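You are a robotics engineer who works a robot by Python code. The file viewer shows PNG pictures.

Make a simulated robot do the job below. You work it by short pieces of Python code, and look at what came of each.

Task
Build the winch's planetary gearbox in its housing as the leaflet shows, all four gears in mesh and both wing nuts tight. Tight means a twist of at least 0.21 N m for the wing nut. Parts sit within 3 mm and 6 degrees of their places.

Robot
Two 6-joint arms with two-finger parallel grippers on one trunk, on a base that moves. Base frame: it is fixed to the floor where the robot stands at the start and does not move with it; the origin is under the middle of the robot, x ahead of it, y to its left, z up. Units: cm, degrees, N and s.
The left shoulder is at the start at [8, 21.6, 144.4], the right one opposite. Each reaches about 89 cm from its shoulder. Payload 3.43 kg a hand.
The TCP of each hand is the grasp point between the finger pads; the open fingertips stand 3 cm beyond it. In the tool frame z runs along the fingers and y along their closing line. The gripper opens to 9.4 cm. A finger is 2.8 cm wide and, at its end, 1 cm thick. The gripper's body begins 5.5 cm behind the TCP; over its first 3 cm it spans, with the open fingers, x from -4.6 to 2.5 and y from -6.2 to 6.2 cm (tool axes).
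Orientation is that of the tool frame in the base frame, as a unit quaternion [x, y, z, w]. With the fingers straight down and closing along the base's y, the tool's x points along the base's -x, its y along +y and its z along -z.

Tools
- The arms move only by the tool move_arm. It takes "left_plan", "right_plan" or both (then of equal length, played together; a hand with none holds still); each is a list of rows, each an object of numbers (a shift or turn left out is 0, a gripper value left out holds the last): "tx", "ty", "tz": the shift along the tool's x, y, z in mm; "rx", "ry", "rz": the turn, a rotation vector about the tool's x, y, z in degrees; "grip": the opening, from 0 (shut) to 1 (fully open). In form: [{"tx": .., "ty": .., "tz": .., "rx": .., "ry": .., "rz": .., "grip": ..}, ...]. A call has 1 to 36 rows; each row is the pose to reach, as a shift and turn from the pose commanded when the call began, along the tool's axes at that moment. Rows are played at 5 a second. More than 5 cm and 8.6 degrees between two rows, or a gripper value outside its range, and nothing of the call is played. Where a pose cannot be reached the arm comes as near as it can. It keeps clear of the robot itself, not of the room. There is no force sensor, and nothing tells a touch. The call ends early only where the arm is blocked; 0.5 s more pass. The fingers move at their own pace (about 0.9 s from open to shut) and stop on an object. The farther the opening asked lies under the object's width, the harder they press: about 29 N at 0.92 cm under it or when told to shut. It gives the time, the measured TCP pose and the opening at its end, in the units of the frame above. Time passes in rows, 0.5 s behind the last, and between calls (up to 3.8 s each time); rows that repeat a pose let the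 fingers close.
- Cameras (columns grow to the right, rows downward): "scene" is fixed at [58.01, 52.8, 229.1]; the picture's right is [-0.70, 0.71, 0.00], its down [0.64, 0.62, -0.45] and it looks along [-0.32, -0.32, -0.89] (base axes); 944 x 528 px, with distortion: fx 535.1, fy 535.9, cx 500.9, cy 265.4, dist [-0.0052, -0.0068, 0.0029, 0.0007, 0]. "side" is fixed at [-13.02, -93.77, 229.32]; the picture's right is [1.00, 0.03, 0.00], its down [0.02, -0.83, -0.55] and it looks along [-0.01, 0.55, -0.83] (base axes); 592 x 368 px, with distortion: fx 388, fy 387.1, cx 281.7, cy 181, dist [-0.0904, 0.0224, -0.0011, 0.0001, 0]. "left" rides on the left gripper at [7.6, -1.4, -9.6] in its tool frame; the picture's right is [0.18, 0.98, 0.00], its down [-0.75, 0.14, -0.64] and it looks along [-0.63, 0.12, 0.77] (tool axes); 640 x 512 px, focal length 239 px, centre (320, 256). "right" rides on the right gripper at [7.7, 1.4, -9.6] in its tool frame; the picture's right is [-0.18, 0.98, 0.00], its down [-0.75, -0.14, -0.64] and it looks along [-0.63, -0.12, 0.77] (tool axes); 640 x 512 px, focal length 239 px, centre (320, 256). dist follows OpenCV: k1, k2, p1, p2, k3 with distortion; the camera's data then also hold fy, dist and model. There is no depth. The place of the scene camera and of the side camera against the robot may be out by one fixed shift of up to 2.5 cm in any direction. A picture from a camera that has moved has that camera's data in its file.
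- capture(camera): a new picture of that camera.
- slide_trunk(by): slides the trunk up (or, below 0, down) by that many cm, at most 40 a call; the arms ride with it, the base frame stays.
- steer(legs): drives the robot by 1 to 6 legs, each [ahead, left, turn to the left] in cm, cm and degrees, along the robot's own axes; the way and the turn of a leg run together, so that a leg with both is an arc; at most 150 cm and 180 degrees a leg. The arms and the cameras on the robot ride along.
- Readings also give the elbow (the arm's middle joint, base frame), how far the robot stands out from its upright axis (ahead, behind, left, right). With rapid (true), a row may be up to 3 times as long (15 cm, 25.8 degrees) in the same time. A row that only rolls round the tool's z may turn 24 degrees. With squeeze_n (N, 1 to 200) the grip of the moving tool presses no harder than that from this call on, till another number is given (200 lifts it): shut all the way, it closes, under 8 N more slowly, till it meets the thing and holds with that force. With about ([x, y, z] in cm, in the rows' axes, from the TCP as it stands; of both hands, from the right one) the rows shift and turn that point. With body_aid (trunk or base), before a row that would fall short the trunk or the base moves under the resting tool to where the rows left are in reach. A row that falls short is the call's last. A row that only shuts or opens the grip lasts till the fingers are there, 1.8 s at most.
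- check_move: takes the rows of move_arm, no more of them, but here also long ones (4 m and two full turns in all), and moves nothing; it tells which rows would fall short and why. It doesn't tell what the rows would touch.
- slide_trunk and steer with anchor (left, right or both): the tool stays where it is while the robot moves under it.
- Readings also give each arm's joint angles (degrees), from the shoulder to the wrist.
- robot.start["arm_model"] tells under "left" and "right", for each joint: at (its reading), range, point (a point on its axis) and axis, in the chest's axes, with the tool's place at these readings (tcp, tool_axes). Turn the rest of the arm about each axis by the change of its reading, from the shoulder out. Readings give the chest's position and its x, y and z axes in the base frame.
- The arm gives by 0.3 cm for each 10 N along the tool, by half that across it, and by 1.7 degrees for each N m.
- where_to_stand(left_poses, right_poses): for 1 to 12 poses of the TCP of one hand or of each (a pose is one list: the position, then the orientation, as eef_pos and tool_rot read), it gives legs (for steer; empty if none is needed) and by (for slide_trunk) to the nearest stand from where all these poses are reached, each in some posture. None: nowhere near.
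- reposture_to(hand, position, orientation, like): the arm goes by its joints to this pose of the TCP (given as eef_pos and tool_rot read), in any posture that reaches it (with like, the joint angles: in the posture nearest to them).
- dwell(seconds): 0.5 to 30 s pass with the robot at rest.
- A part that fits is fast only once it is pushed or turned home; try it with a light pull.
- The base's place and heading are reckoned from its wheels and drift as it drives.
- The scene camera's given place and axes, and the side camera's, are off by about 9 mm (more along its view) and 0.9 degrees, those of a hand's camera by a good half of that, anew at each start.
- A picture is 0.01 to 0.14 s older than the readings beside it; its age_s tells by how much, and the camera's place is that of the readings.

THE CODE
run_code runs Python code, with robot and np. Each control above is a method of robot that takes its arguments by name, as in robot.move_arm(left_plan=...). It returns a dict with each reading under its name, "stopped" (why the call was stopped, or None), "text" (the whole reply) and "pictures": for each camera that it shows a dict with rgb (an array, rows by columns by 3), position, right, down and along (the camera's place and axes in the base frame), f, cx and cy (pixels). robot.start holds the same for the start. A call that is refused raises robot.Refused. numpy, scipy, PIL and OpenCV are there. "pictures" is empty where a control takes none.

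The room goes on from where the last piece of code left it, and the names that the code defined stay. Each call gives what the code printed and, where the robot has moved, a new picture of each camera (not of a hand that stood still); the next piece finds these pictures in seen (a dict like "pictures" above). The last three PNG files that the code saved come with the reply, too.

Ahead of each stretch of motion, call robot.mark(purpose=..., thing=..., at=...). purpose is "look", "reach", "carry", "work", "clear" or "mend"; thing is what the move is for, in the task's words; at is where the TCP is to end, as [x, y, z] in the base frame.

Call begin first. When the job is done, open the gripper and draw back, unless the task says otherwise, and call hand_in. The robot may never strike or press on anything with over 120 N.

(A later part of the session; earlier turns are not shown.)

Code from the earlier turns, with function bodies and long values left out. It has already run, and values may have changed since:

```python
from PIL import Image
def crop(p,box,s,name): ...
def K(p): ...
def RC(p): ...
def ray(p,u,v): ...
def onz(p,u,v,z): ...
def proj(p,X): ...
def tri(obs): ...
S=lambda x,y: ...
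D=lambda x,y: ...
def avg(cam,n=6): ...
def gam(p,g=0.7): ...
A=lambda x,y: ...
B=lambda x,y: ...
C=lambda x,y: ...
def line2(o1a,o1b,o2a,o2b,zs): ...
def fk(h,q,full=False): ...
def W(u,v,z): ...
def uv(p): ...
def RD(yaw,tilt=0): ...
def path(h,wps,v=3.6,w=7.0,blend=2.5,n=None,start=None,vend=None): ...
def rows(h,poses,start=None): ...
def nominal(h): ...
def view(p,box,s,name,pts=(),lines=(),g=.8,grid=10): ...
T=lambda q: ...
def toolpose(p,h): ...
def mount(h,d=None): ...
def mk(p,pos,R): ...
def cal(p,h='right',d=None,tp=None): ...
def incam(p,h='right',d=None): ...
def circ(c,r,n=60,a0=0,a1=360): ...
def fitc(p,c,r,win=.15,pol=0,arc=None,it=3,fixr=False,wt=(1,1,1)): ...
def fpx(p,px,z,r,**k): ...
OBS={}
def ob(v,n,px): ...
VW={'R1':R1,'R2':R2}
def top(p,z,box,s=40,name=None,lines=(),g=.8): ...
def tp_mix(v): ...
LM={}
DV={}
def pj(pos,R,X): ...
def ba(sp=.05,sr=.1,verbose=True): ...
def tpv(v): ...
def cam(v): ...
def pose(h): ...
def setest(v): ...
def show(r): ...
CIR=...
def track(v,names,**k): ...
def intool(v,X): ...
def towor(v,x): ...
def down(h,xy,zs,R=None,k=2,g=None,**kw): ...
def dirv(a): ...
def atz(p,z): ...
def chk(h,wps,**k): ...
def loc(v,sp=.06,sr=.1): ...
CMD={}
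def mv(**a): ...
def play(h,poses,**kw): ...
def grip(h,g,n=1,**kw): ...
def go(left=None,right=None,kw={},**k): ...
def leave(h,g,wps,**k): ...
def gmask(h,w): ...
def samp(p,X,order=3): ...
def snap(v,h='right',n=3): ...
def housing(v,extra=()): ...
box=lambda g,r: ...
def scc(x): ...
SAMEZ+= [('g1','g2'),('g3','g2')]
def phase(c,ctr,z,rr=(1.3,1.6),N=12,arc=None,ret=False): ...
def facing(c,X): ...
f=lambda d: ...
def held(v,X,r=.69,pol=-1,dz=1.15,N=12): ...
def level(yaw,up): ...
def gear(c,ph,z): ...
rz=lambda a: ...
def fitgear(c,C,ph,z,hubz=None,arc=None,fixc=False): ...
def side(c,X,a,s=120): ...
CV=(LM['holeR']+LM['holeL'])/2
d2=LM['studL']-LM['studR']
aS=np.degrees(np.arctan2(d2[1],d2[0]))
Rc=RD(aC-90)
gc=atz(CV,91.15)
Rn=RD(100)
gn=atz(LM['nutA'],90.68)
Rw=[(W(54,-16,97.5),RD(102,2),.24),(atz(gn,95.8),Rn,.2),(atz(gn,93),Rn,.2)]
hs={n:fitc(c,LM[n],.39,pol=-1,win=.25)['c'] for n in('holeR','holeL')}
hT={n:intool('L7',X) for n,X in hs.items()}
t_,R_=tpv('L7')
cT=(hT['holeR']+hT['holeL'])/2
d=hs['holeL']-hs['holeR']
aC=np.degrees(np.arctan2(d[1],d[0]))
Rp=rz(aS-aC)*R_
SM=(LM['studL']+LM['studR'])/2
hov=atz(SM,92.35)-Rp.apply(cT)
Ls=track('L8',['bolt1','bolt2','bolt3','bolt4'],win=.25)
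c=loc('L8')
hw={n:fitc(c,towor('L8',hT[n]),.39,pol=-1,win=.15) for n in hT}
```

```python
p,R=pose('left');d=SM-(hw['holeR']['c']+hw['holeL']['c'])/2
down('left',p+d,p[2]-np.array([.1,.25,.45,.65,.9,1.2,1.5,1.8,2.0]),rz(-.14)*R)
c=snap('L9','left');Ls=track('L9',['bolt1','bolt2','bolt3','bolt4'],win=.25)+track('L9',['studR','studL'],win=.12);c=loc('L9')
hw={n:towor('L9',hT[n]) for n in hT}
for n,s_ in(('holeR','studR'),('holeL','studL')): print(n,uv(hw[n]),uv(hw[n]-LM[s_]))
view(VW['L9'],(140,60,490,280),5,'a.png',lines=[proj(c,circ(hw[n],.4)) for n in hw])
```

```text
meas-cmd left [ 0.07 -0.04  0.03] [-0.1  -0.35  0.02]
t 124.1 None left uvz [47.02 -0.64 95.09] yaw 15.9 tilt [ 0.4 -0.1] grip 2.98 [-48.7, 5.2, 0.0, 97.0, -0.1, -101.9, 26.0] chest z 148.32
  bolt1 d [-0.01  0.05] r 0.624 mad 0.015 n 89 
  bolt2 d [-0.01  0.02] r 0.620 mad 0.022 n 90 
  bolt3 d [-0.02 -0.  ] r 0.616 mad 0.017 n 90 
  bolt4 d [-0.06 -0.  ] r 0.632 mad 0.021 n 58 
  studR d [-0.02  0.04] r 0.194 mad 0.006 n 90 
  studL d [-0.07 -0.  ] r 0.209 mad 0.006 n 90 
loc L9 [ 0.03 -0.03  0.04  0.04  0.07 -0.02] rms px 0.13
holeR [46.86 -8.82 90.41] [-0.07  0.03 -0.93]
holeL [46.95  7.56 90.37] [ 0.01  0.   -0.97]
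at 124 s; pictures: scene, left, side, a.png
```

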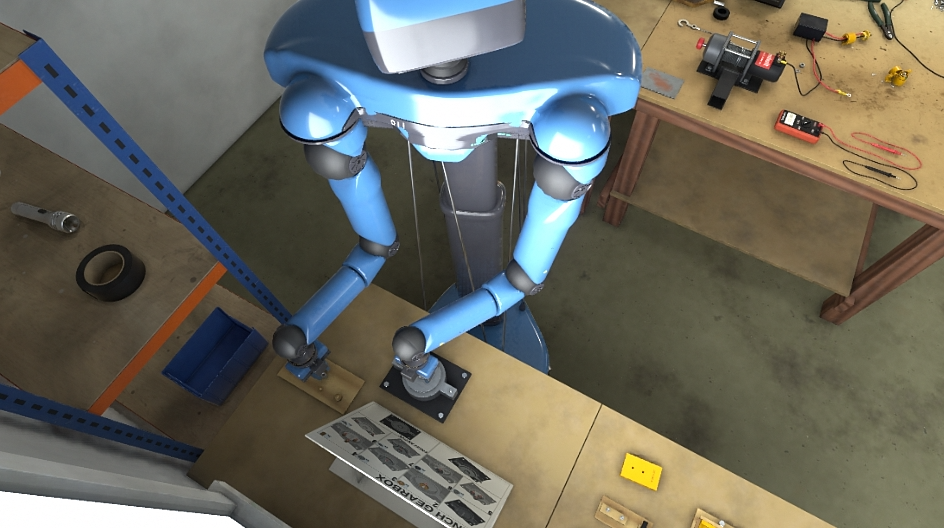

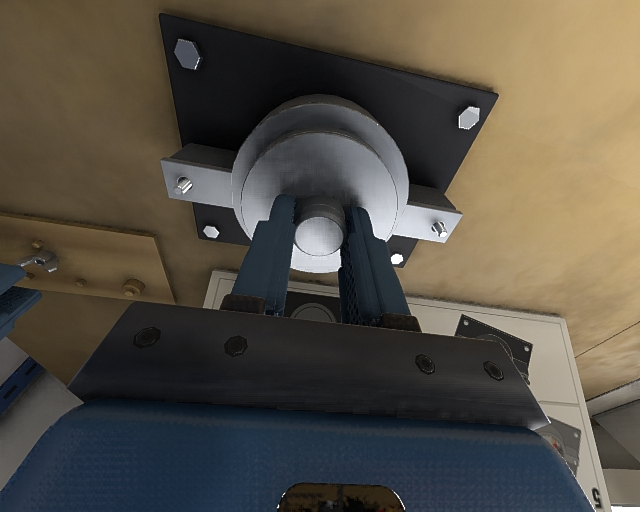

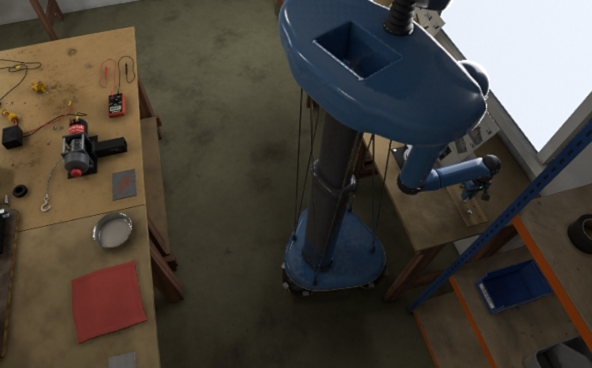

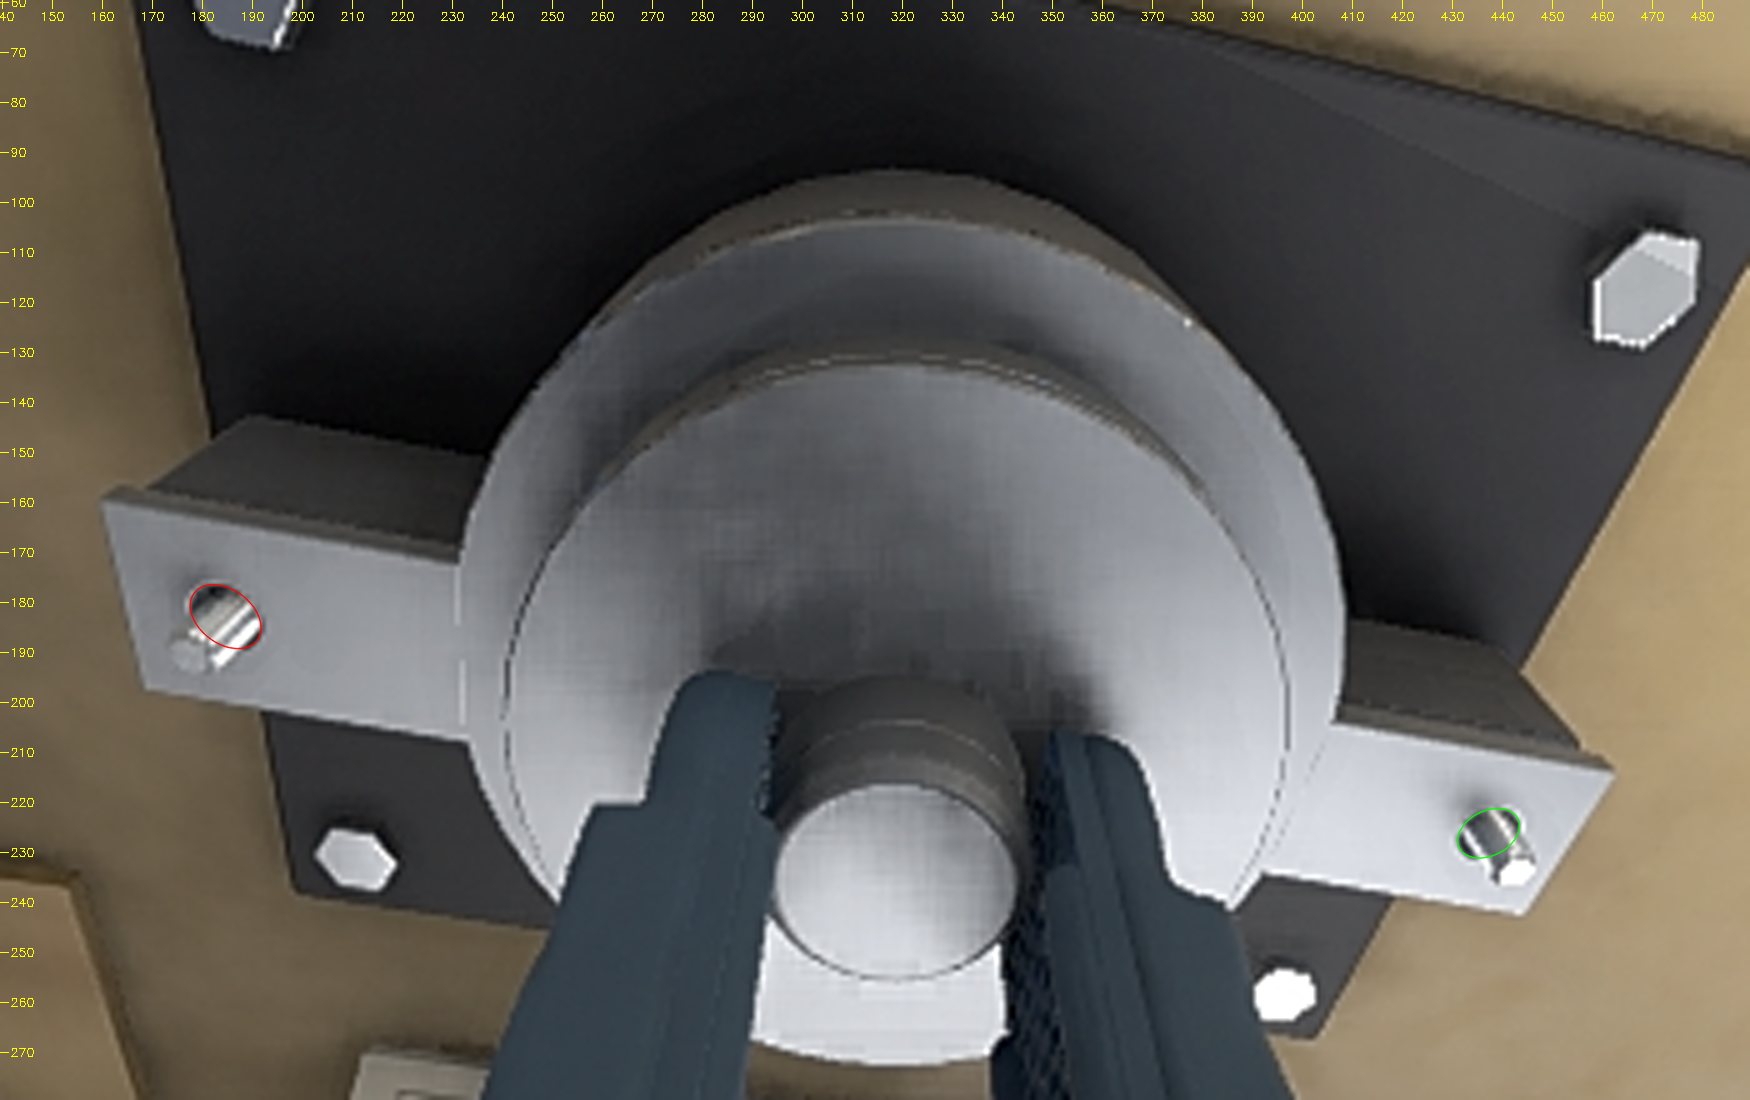

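```python
ACT=['left','right'];setest('L9')
robot.mark(purpose='clear',thing='cover',at=list(W(44,26,99.5)))
grip('left',.45)
c=snap('L10','left');track('L10',['bolt1','bolt2','bolt3','bolt4'],win=.25);c=loc('L10')
for n,s_ in(('holeR','studR'),('holeL','studL')):
    f_=fitc(c,atz(LM[s_],90.3),.4,pol=-1,win=.12,arc=[(110,280)]);print(n,uv(f_['c']-LM[s_]))
p,R=pose('left');setest('R38');gn=atz(LM['nutA'],90.66);Rn=RD(100)
robot.mark(purpose='reach',thing='wing nut',at=list(gn))
go(left=[(atz(p,99.6),R),(W(44,26,99.5),R)],right=[(gn,Rn,.14)],v=4)
grip('right',0,squeeze_n=22)
c=snap('R39');Ls=track('R39',['nutB','bolt1'],win=.2);c=loc('R39');nT=intool('R39',LM['nutA']);print(nT)
view(VW['R39'],(260,170,360,270),10,'a.png',lines=[proj(c,circ(LM['nutA'],.63)),proj(c,circ(atz(LM['nutA'],86.45),.65))])
view(VW['L10'],(140,60,490,280),4,'b.png')
```

```text
meas-cmd left [-0.11 -0.06  0.09] [-0.1  -0.35  0.02]
t 124.9 None left uvz [46.85 -0.66 95.15] yaw 15.9 tilt [ 0.4 -0.1] grip 4.26 [-48.8, 5.2, 0.0, 96.9, -0.1, -101.8, 26.1] chest z 148.32
t 124.9 None right uvz [ 58.69 -25.    92.98] yaw 100.1 tilt [-0.1 -0.1] grip 1.9 [25.7, -8.3, 0.0, 107.7, -0.2, -99.5, -87.3] chest z 148.32
  bolt1 d [-0.04  0.07] r 0.626 mad 0.018 n 90 
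  bolt2 d [-0.02  0.04] r 0.620 mad 0.019 n 90 
  bolt3 d [-0.05  0.04] r 0.621 mad 0.016 n 90 
  bolt4 d [0. 0.] r 0.640 mad nan n 0 REJ
loc L10 [ 0.06 -0.04  0.01 -0.01  0.04 -0.01] rms px 0.13
holeR [-0.1   0.05 -1.04]
holeL [ 0.02 -0.05 -1.04]
   meas-cmd left [-0.03 -0.11 -0.02] [ 0.09 -0.1   0.02]
   meas-cmd right [-0.2   0.29  0.09] [ 0.3  -0.34  0.04]
t 127.5 None left uvz [44.11 26.01 99.48] yaw 15.9 tilt [0.1 0.1] grip 4.26 [-5.9, -1.9, 0.0, 112.9, 0.0, -110.9, -16.7] chest z 148.32
t 127.5 None right uvz [ 58.95 -24.92  90.76] yaw 100.0 tilt [0.2 0.3] grip 1.31 [25.8, -8.2, 0.0, 103.6, 0.2, -95.2, -87.4] chest z 148.32
   meas-cmd right [-0.18  0.3   0.11] [0.02 0.04 0.04]
t 128.5 None left uvz [44.11 26.   99.47] yaw 15.9 tilt [0.1 0.2] grip 4.26 [-5.9, -1.9, 0.0, 112.9, 0.0, -110.9, -16.7] chest z 148.32
t 128.5 None right uvz [ 58.97 -24.91  90.78] yaw 100.0 tilt [-0.2 -0. ] grip 0.23 [25.6, -8.0, 0.0, 103.5, 0.0, -95.6, -87.3] chest z 148.32
  nutB d [0.03 0.05] r 0.331 mad 0.006 n 90 
  bolt1 d [-0.03  0.17] r 0.640 mad 0.013 n 85 
loc R39 [-0.01 -0.05 -0.04 -0.03 -0.04  0.04] rms px 0.04
[ 0.1  -0.01  3.24]
at 129 s; pictures: scene, right, left, side, a.png, b.png
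```

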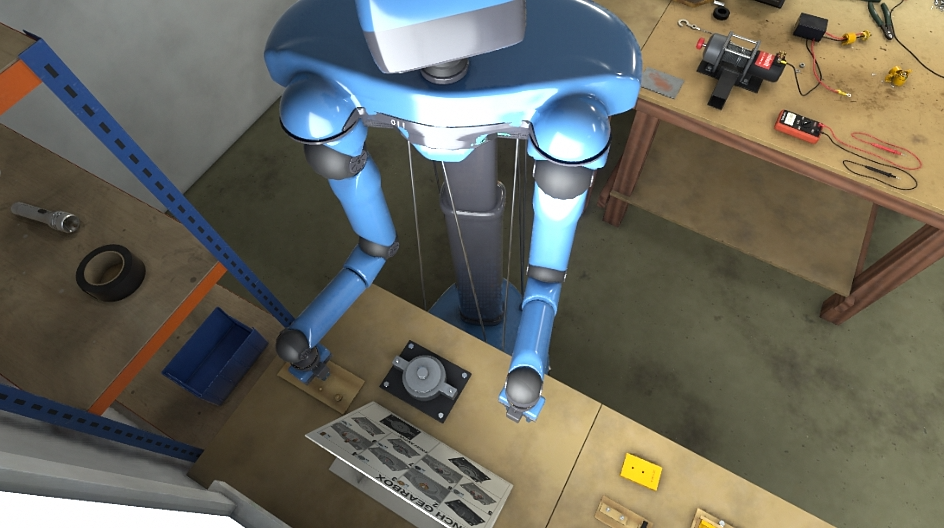

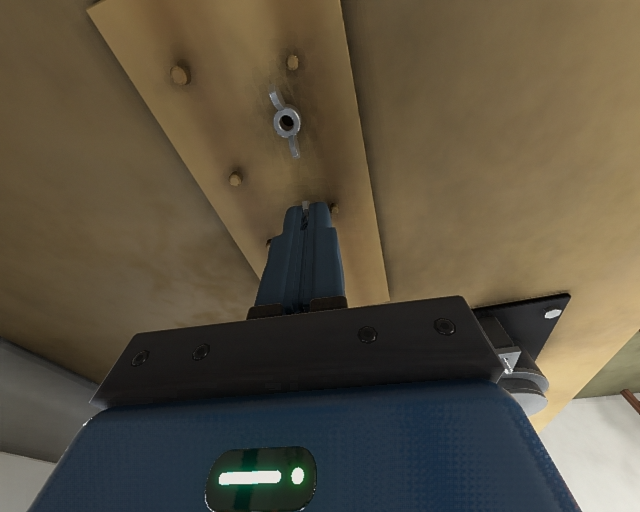

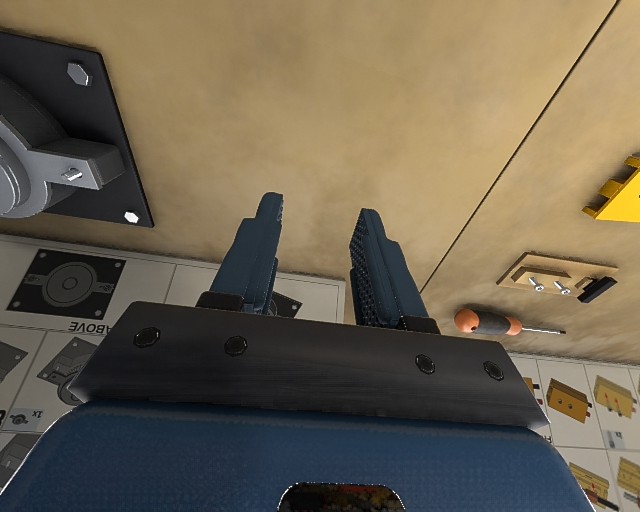

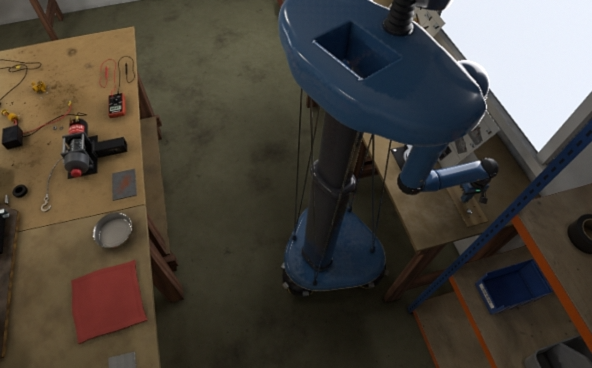

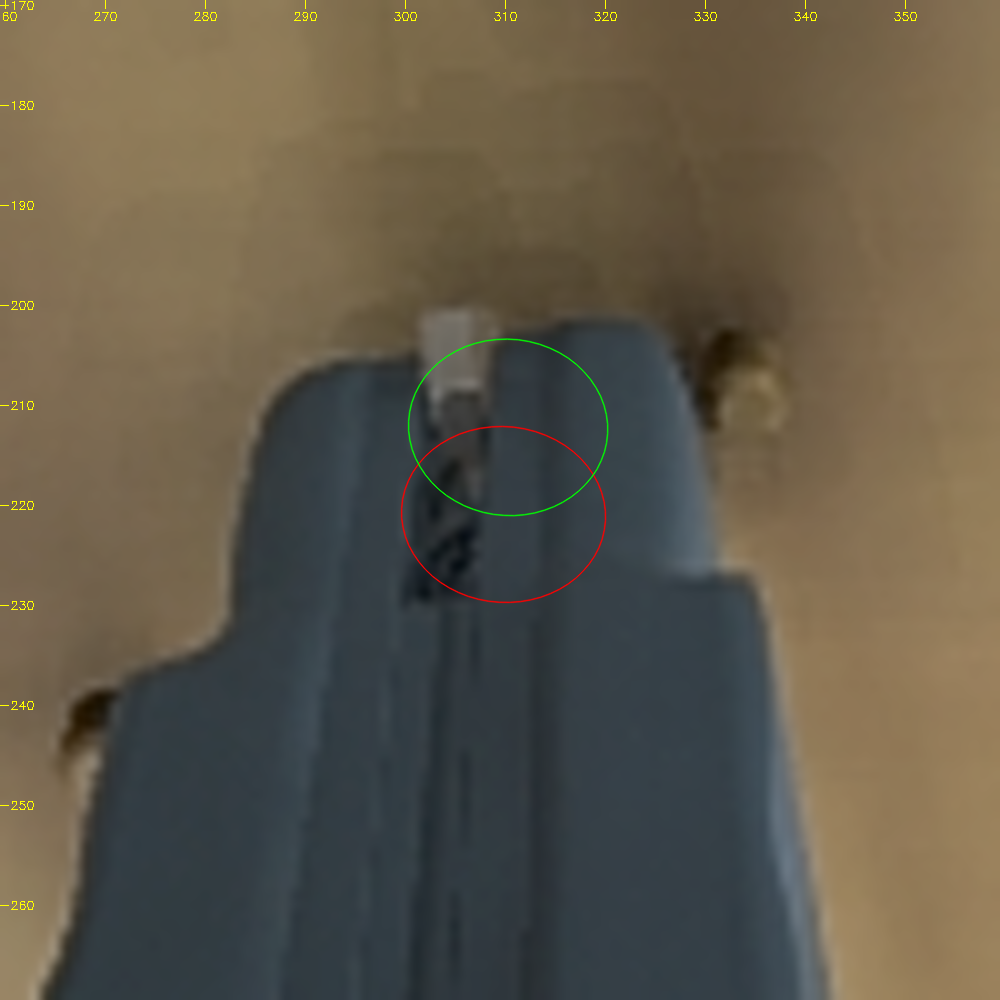

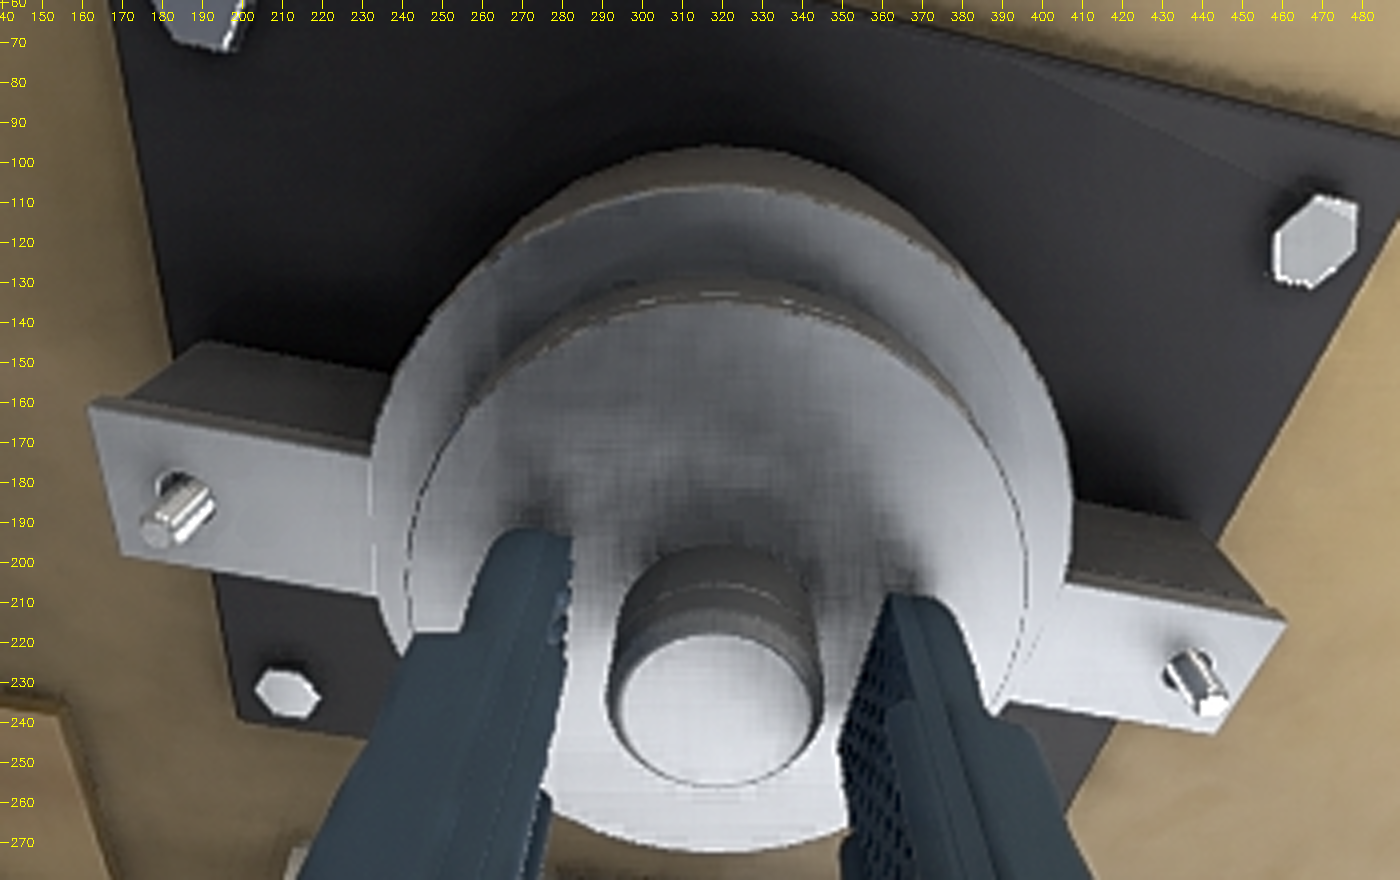

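```python
ACT=['right'];setest('R39');t_,R_=tpv('R39');nB=nT+[0,0,1.15];nB[1]=0
Rp=rz(121)*R_;hov=atz(LM['studR'],91.9)-Rp.apply(nB)
robot.mark(purpose='carry',thing='wing nut',at=list(atz(hov,95.6)))
go(right=[(t_+[0,0,3.5],R_),(W(52,-16,97.3),rz(70)*R_),(atz(hov,97.4),rz(115)*R_),(hov,Rp)],w=7.5,blend=2)
c=snap('R40');Ls=track('R40',['bolt1','bolt2','bolt3','bolt4','nutB'],win=.25);c=loc('R40');w=towor('R40',nB);print(uv(w),uv(LM['studR']))
view(VW['R40'],(230,130,400,280),7,'a.png',lines=[proj(c,circ(w,.65)),proj(c,circ(LM['studR'],.21)),proj(c,circ(atz(LM['studR'],90.27),.3))])
print(robot.check_move(right_plan=[{'rz':20*i} for i in range(1,18)])['text'])
```

```text
meas-cmd right [-0.24  0.02 -0.08] [0.16 0.04 0.03]
t 132.9 None right uvz [46.76 -9.04 96.1 ] yaw -139.0 tilt [0. 0.] grip 0.23 [-15.7, -19.4, 0.0, 122.6, 0.0, -103.1, -166.9] chest z 148.32
  bolt1 d [0. 0.] r 0.640 mad nan n 0 REJ
  bolt2 d [-0.01 -0.02] r 0.623 mad 0.018 n 90 
  bolt3 d [ 0.04 -0.08] r 0.631 mad 0.016 n 90 
  bolt4 d [-0.01 -0.09] r 0.633 mad 0.018 n 52 
  nutB d [0. 0.] r 0.330 mad nan n 0 REJ
loc R40 [ 0.01  0.02  0.06  0.06 -0.02  0.01] rms px 0.08
[46.98 -8.9  91.78] [46.93 -8.85 91.34]
every row is in reach
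at 133 s; pictures: scene, right, side, a.png
```

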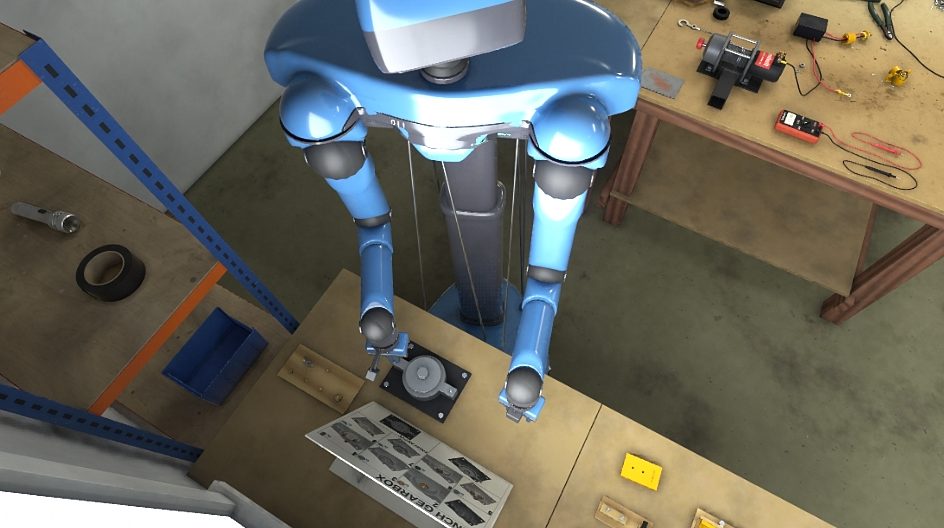

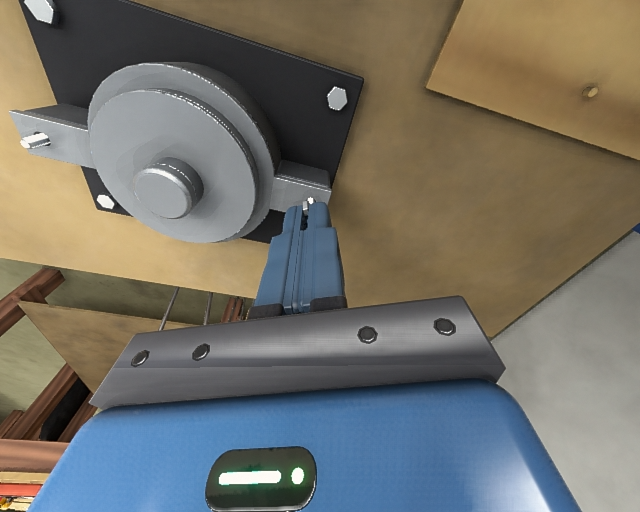

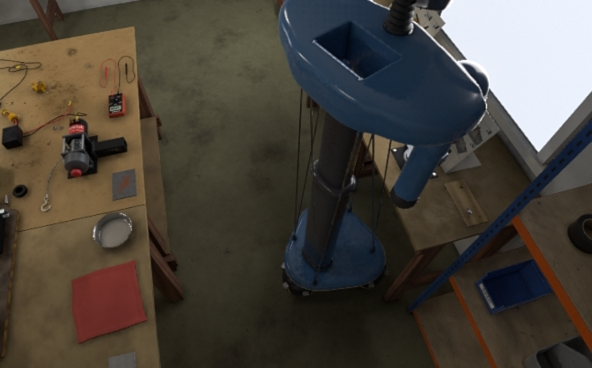

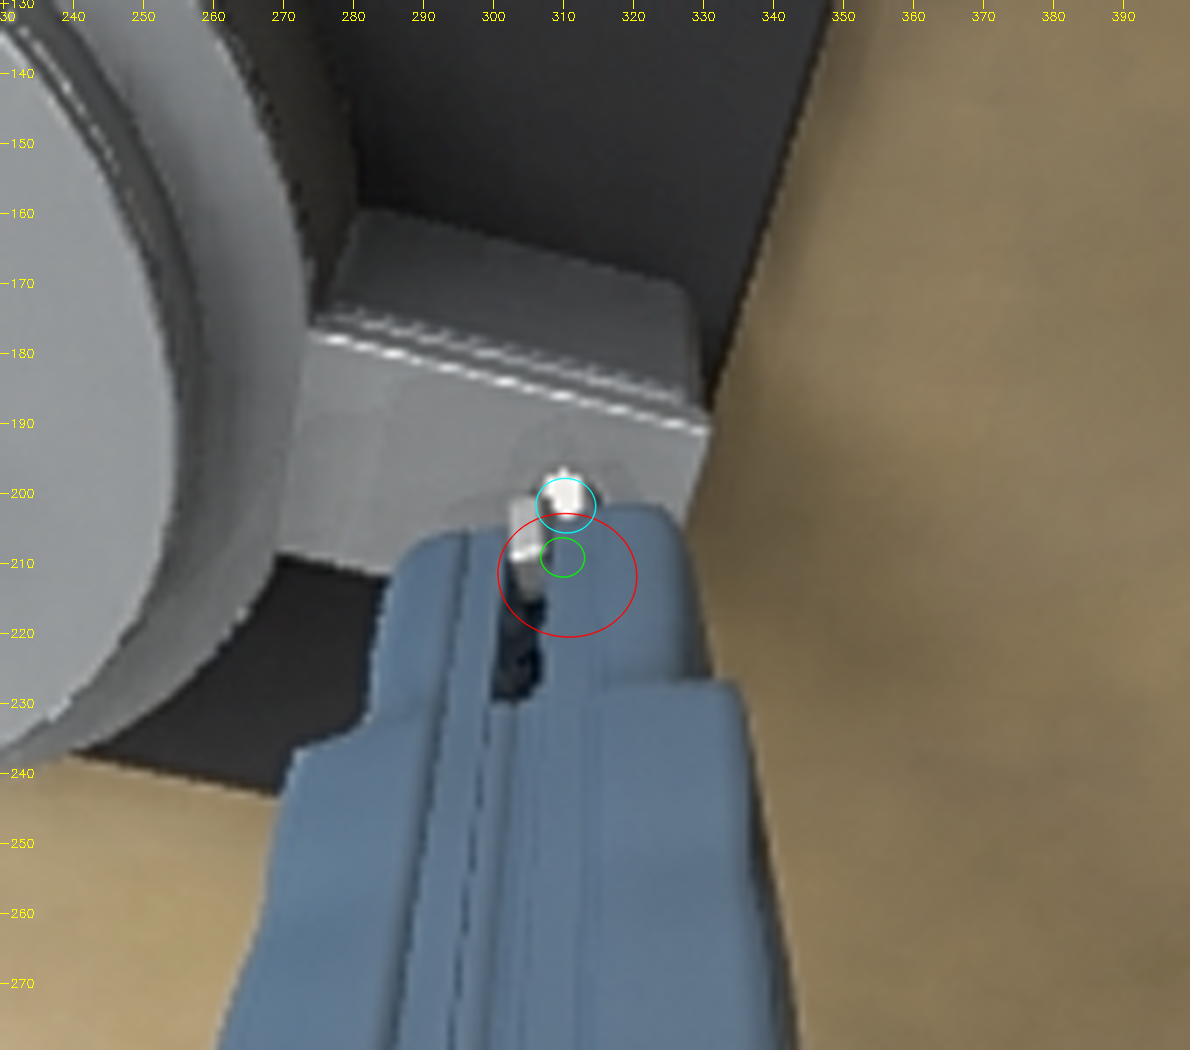

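```python
p,R=pose('right');d=LM['studR']-w
down('right',p+d,p[2]-np.array([.15,.35,.55,.7,.8]))
c=snap('R41');Ls=track('R41',['bolt2','bolt3','bolt4','studL'],win=.2);c=loc('R41');w=towor('R41',nB);print(uv(w))
view(VW['R41'],(260,160,360,250),10,'a.png',lines=[proj(c,circ(w,.65)),proj(c,circ(atz(LM['studR'],90.27),.3))])
try: print(robot.check_move(right_plan=[{'rz':20*i,'tz':.06*i} for i in range(1,18)],about=[.1,0,0])['text'])
except Exception as e: print(e)
```

```text
meas-cmd right [-0.2   0.21  0.  ] [0.16 0.04 0.03]
t 134.4 None right uvz [46.76 -8.81 95.38] yaw -139.0 tilt [0. 0.] grip 0.23 [-15.8, -19.4, 0.0, 121.2, 0.0, -101.7, -166.7] chest z 148.32
  bolt2 d [-0.03  0.07] r 0.625 mad 0.019 n 90 
  bolt3 d [-0.07  0.11] r 0.646 mad 0.022 n 90 
  bolt4 d [-0.03  0.1 ] r 0.640 mad 0.017 n 50 
  studL d [-0.06  0.11] r 0.211 mad 0.009 n 82 
loc R41 [ 0.04 -0.05 -0.02 -0.07 -0.02 -0.02] rms px 0.10
[47.   -8.78 91.04]
every row is in reach
at 134 s; pictures: scene, right, side, a.png
```

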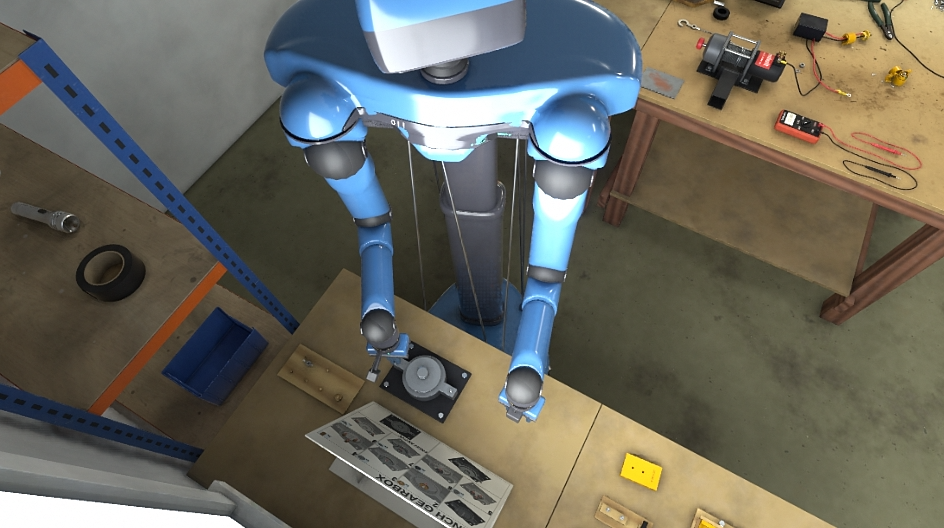

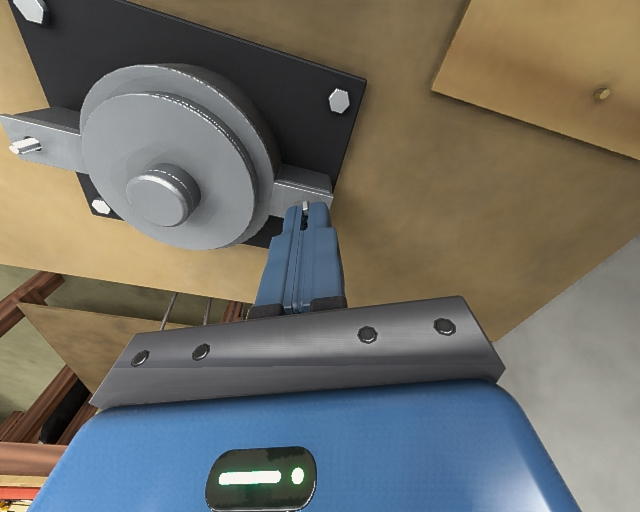

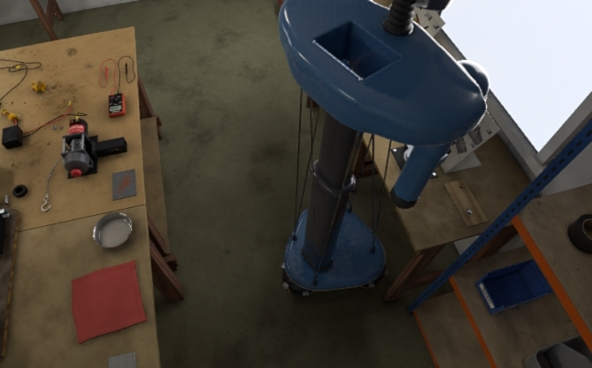

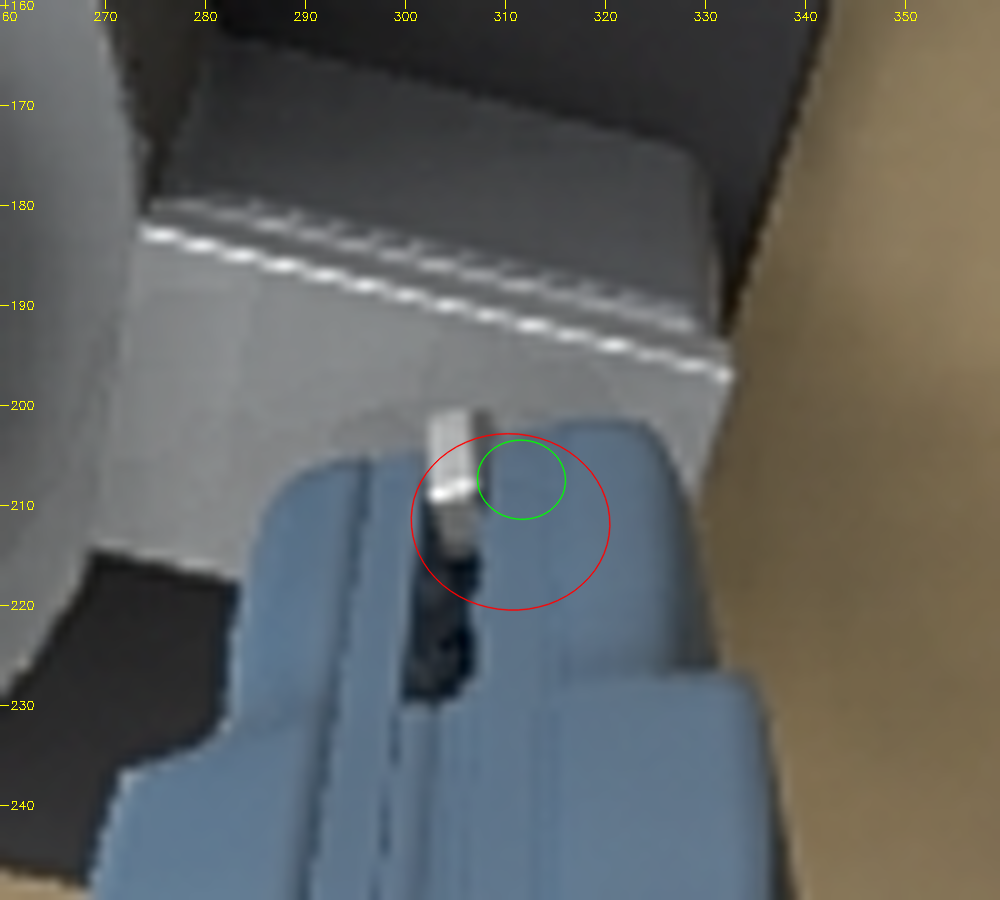

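```python
def turn(S,tz0=0,tz1=0,step=23,about=None,pre=[],post=[],**kw):
    n=int(np.ceil(abs(S)/step))+1;sp=np.ones(n);sp[0]=sp[-1]=.5;a=np.cumsum(sp)/sp.sum()*S
    rw=pre+[{'rz':round(float(x),2),'tz':round(float(tz0*min(1,(i+1)/2)+tz1*x/S),3)} for i,x in enumerate(a)]+post
    if about is not None: kw['about']=about
    return mv(right_plan=rw,**kw)
robot.mark(purpose='work',thing='wing nut',at=list(atz(LM['studR'],95.2)))
z0=tpv('R41')[0][2]
turn(335,2,1,step=21,about=[.1,0,0]);CMD.pop('right')
def look(v,st,ex=()):
    snap(v);track(v,['bolt1','bolt2','bolt3','bolt4']+list(ex),win=.2);c=loc(v);t,R=tpv(v);print('tcp',uv(t),'stud in tool',intool(v,LM[st]));return c
c=look('R42','studR');w=towor('R42',nB);print(uv(w))
view(VW['R42'],(260,160,360,250),10,'a.png',lines=[proj(c,circ(w,.65)),proj(c,circ(atz(LM['studR'],90.27),.3))])
```

```text
meas-cmd right [-0.12  0.17 -0.04] [ 0.03 -0.18  0.08]
t 138.1 None right uvz [46.84 -8.85 95.04] yaw -114.0 tilt [ 0.2 -0.1] grip 0.23 [-15.9, -19.3, 0.0, 120.7, -0.3, -101.4, 168.3] chest z 148.32
  bolt1 d [ 2.01 -3.21] r 4.481 mad 0.017 n 23 REJ
  bolt2 d [0.01 0.09] r 0.629 mad 0.017 n 90 
  bolt3 d [0.03 0.07] r 0.632 mad 0.023 n 90 
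  bolt4 d [0. 0.] r 0.640 mad nan n 0 REJ
loc R42 [ 0.01 -0.08  0.03 -0.02 -0.    0.01] rms px 0.04
tcp [46.88 -8.86 95.1 ] stud in tool [0.04 0.01 3.76]
[46.96 -8.8  90.71]
at 138 s; pictures: scene, right, side, a.png
```

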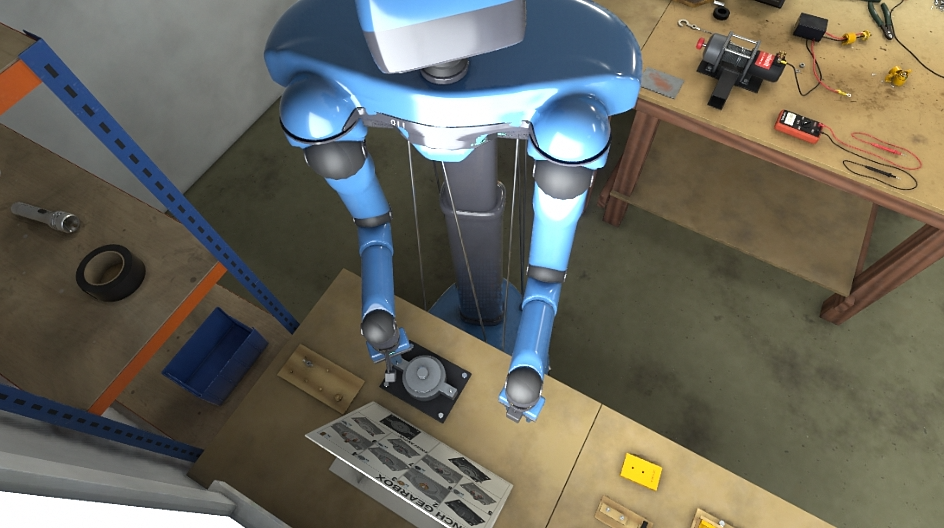

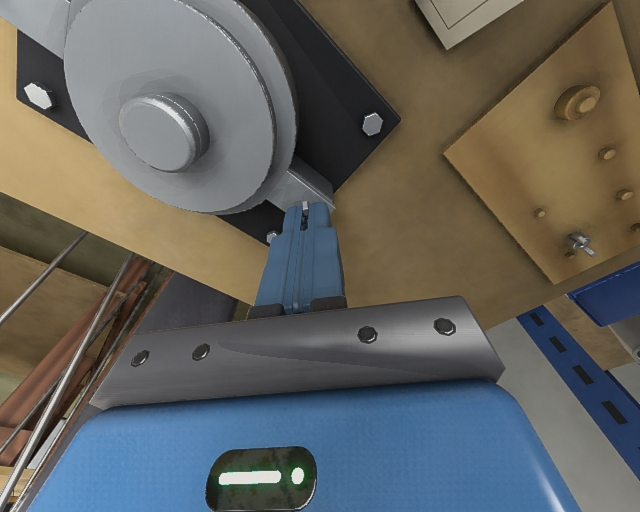

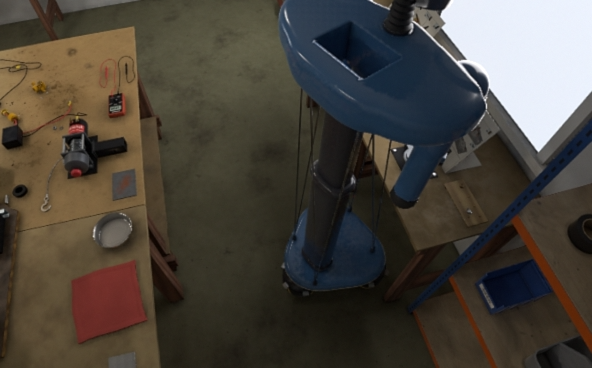

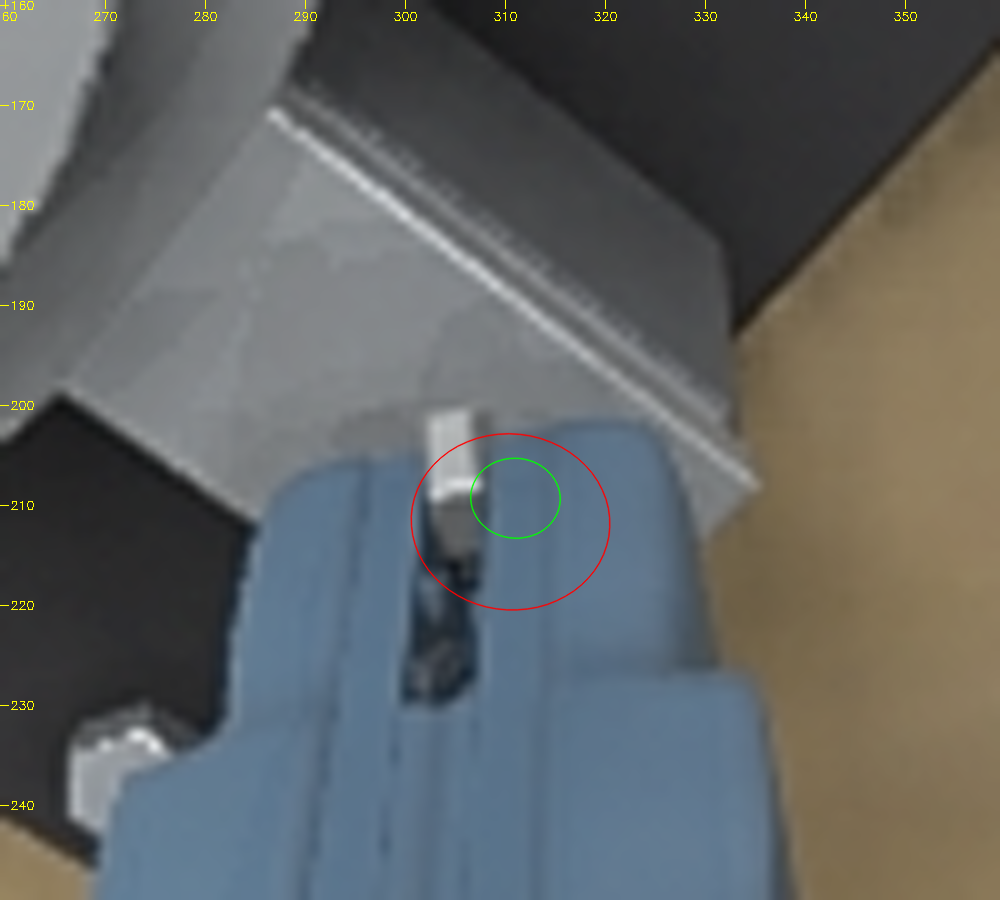

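```python
import inspect
look('R43','studR')
c=cam('R43')
q=proj(c,np.array([LM['studR']]))[0];print(q)
x,y=int(q[0]),int(q[1])
view(VW['R43'],(x-60,y-60,x+60,y+50),8,'a.png')
snap('L11','left');c=cam('L11');q=proj(c,np.array([LM['studR'],LM['studL']]));print(q)
view(VW['L11'],(0,100,200,260),5,'b.png')
Image.fromarray(gam(VW['R43'],.8)).resize((1280,1024)).save('c.png')
```

```text
bolt1 d [ 1.93 -3.14] r 4.375 mad 0.027 n 21 REJ
  bolt2 d [0.01 0.09] r 0.629 mad 0.017 n 90 
  bolt3 d [0.03 0.06] r 0.633 mad 0.022 n 90 
  bolt4 d [0. 0.] r 0.640 mad nan n 0 REJ
loc R43 [ 0.01 -0.08  0.03 -0.02 -0.    0.01] rms px 0.04
tcp [46.88 -8.86 95.1 ] stud in tool [0.04 0.01 3.76]
[310.7  217.59]
[[-212.44  134.39]
 [  63.56  178.57]]
at 138 s; pictures: a.png, b.png, c.png
```

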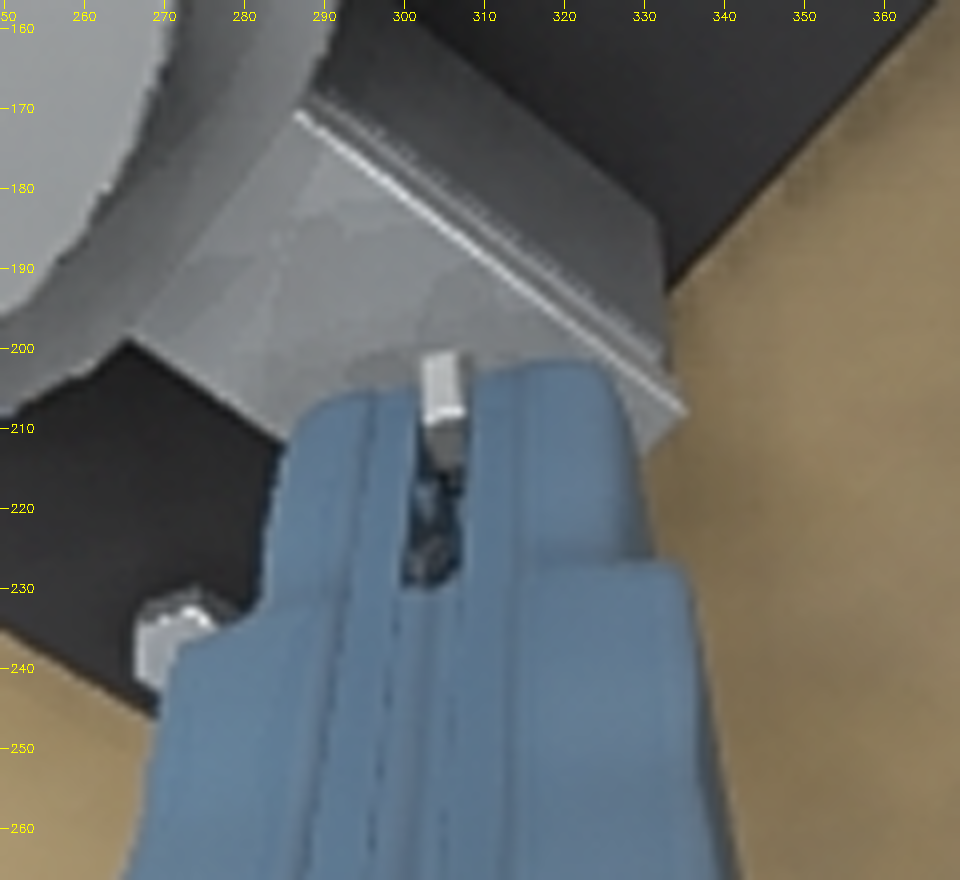

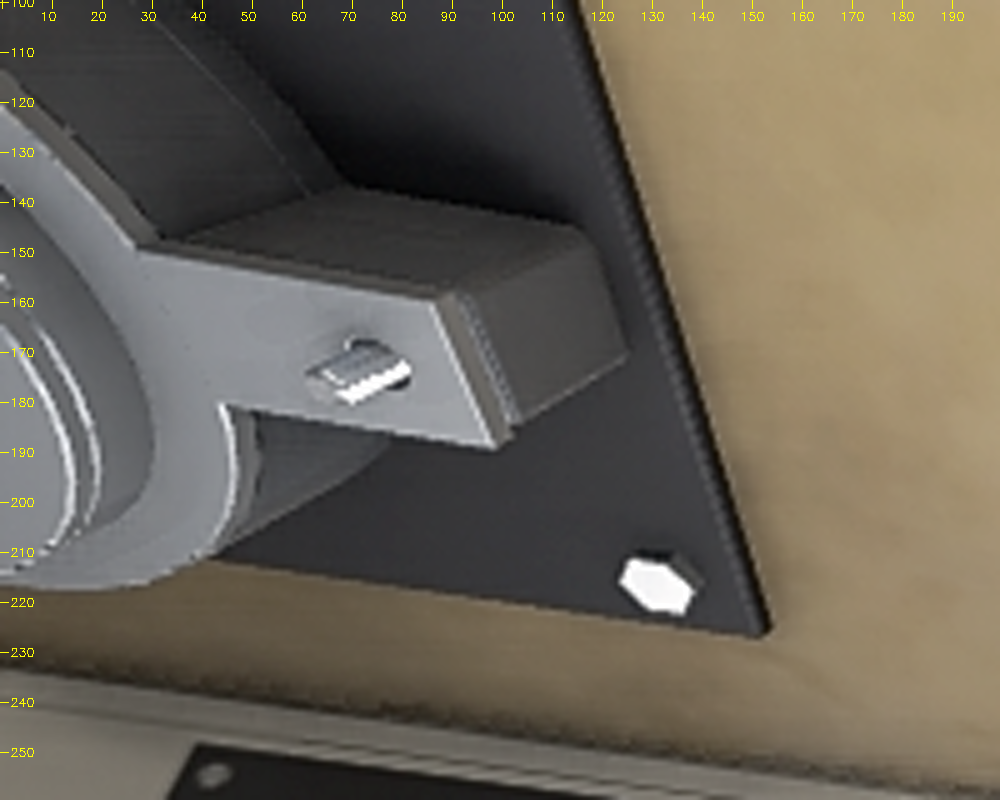

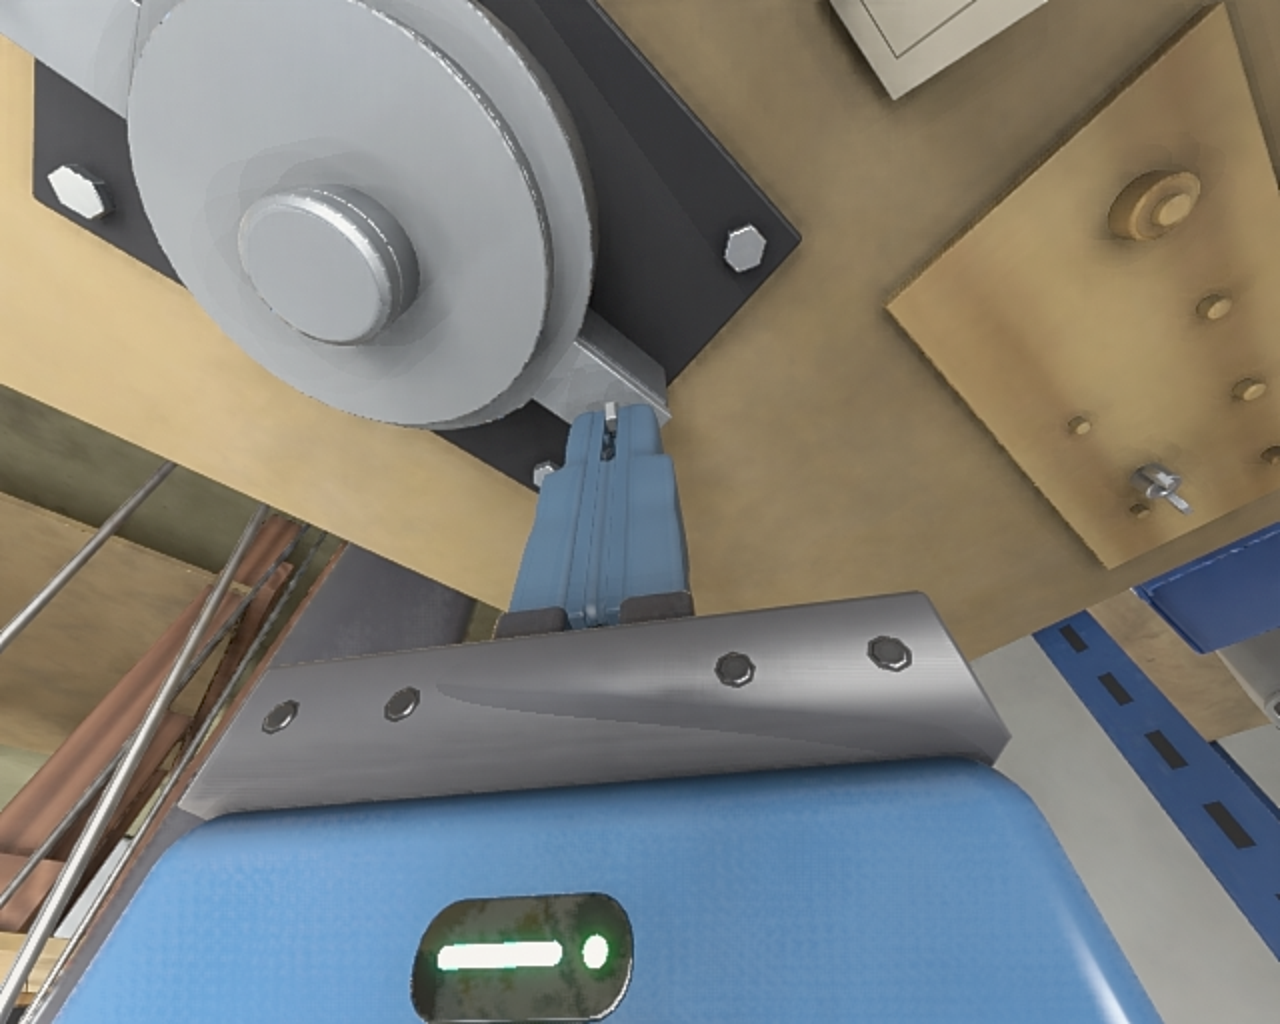

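```python
p,R=pose('right')
robot.mark(purpose='work',thing='wing nut',at=[round(float(x),1) for x in p])
CMD['right']=(p,R)
turn(-336,pre=[{'grip':.39}],about=[0.05,0,0])
CMD.pop('right',None)
look('R44','studR')
c=cam('R44')
q=proj(c,np.array([LM['studR']]))[0];print(q)
x,y=int(q[0]),int(q[1])
X=LM['studR']
view(VW['R44'],(x-50,y-50,x+50,y+40),10,'a.png',lines=[proj(c,circ(atz(X,z),.625)) for z in (90.27,90.71,91.86)])
view(VW['R44'],(x-50,y-50,x+50,y+40),10,'b.png')
```

```text
meas-cmd right [-0.07 -0.09 -0.13] [ 0.15 -0.05 -0.22]
t 142.5 None right uvz [46.81 -8.95 94.97] yaw -138.2 tilt [ 0.3 -0. ] grip 3.63 [-15.9, -19.5, 0.0, 120.9, -0.3, -101.3, -167.7] chest z 148.32
  bolt1 d [0.03 0.1 ] r 0.641 mad 0.026 n 80 
  bolt2 d [-0.01  0.08] r 0.620 mad 0.019 n 90 
  bolt3 d [0.01 0.05] r 0.629 mad 0.016 n 90 
  bolt4 d [-0.03  0.03] r 0.628 mad 0.012 n 35 REJ
loc R44 [ 0.03 -0.07  0.04 -0.02 -0.   -0.01] rms px 0.09
tcp [46.86 -8.94 95.11] stud in tool [ 0.1  -0.07  3.77]
[309.27 216.98]
at 142 s; pictures: scene, right, side, a.png, b.png
```

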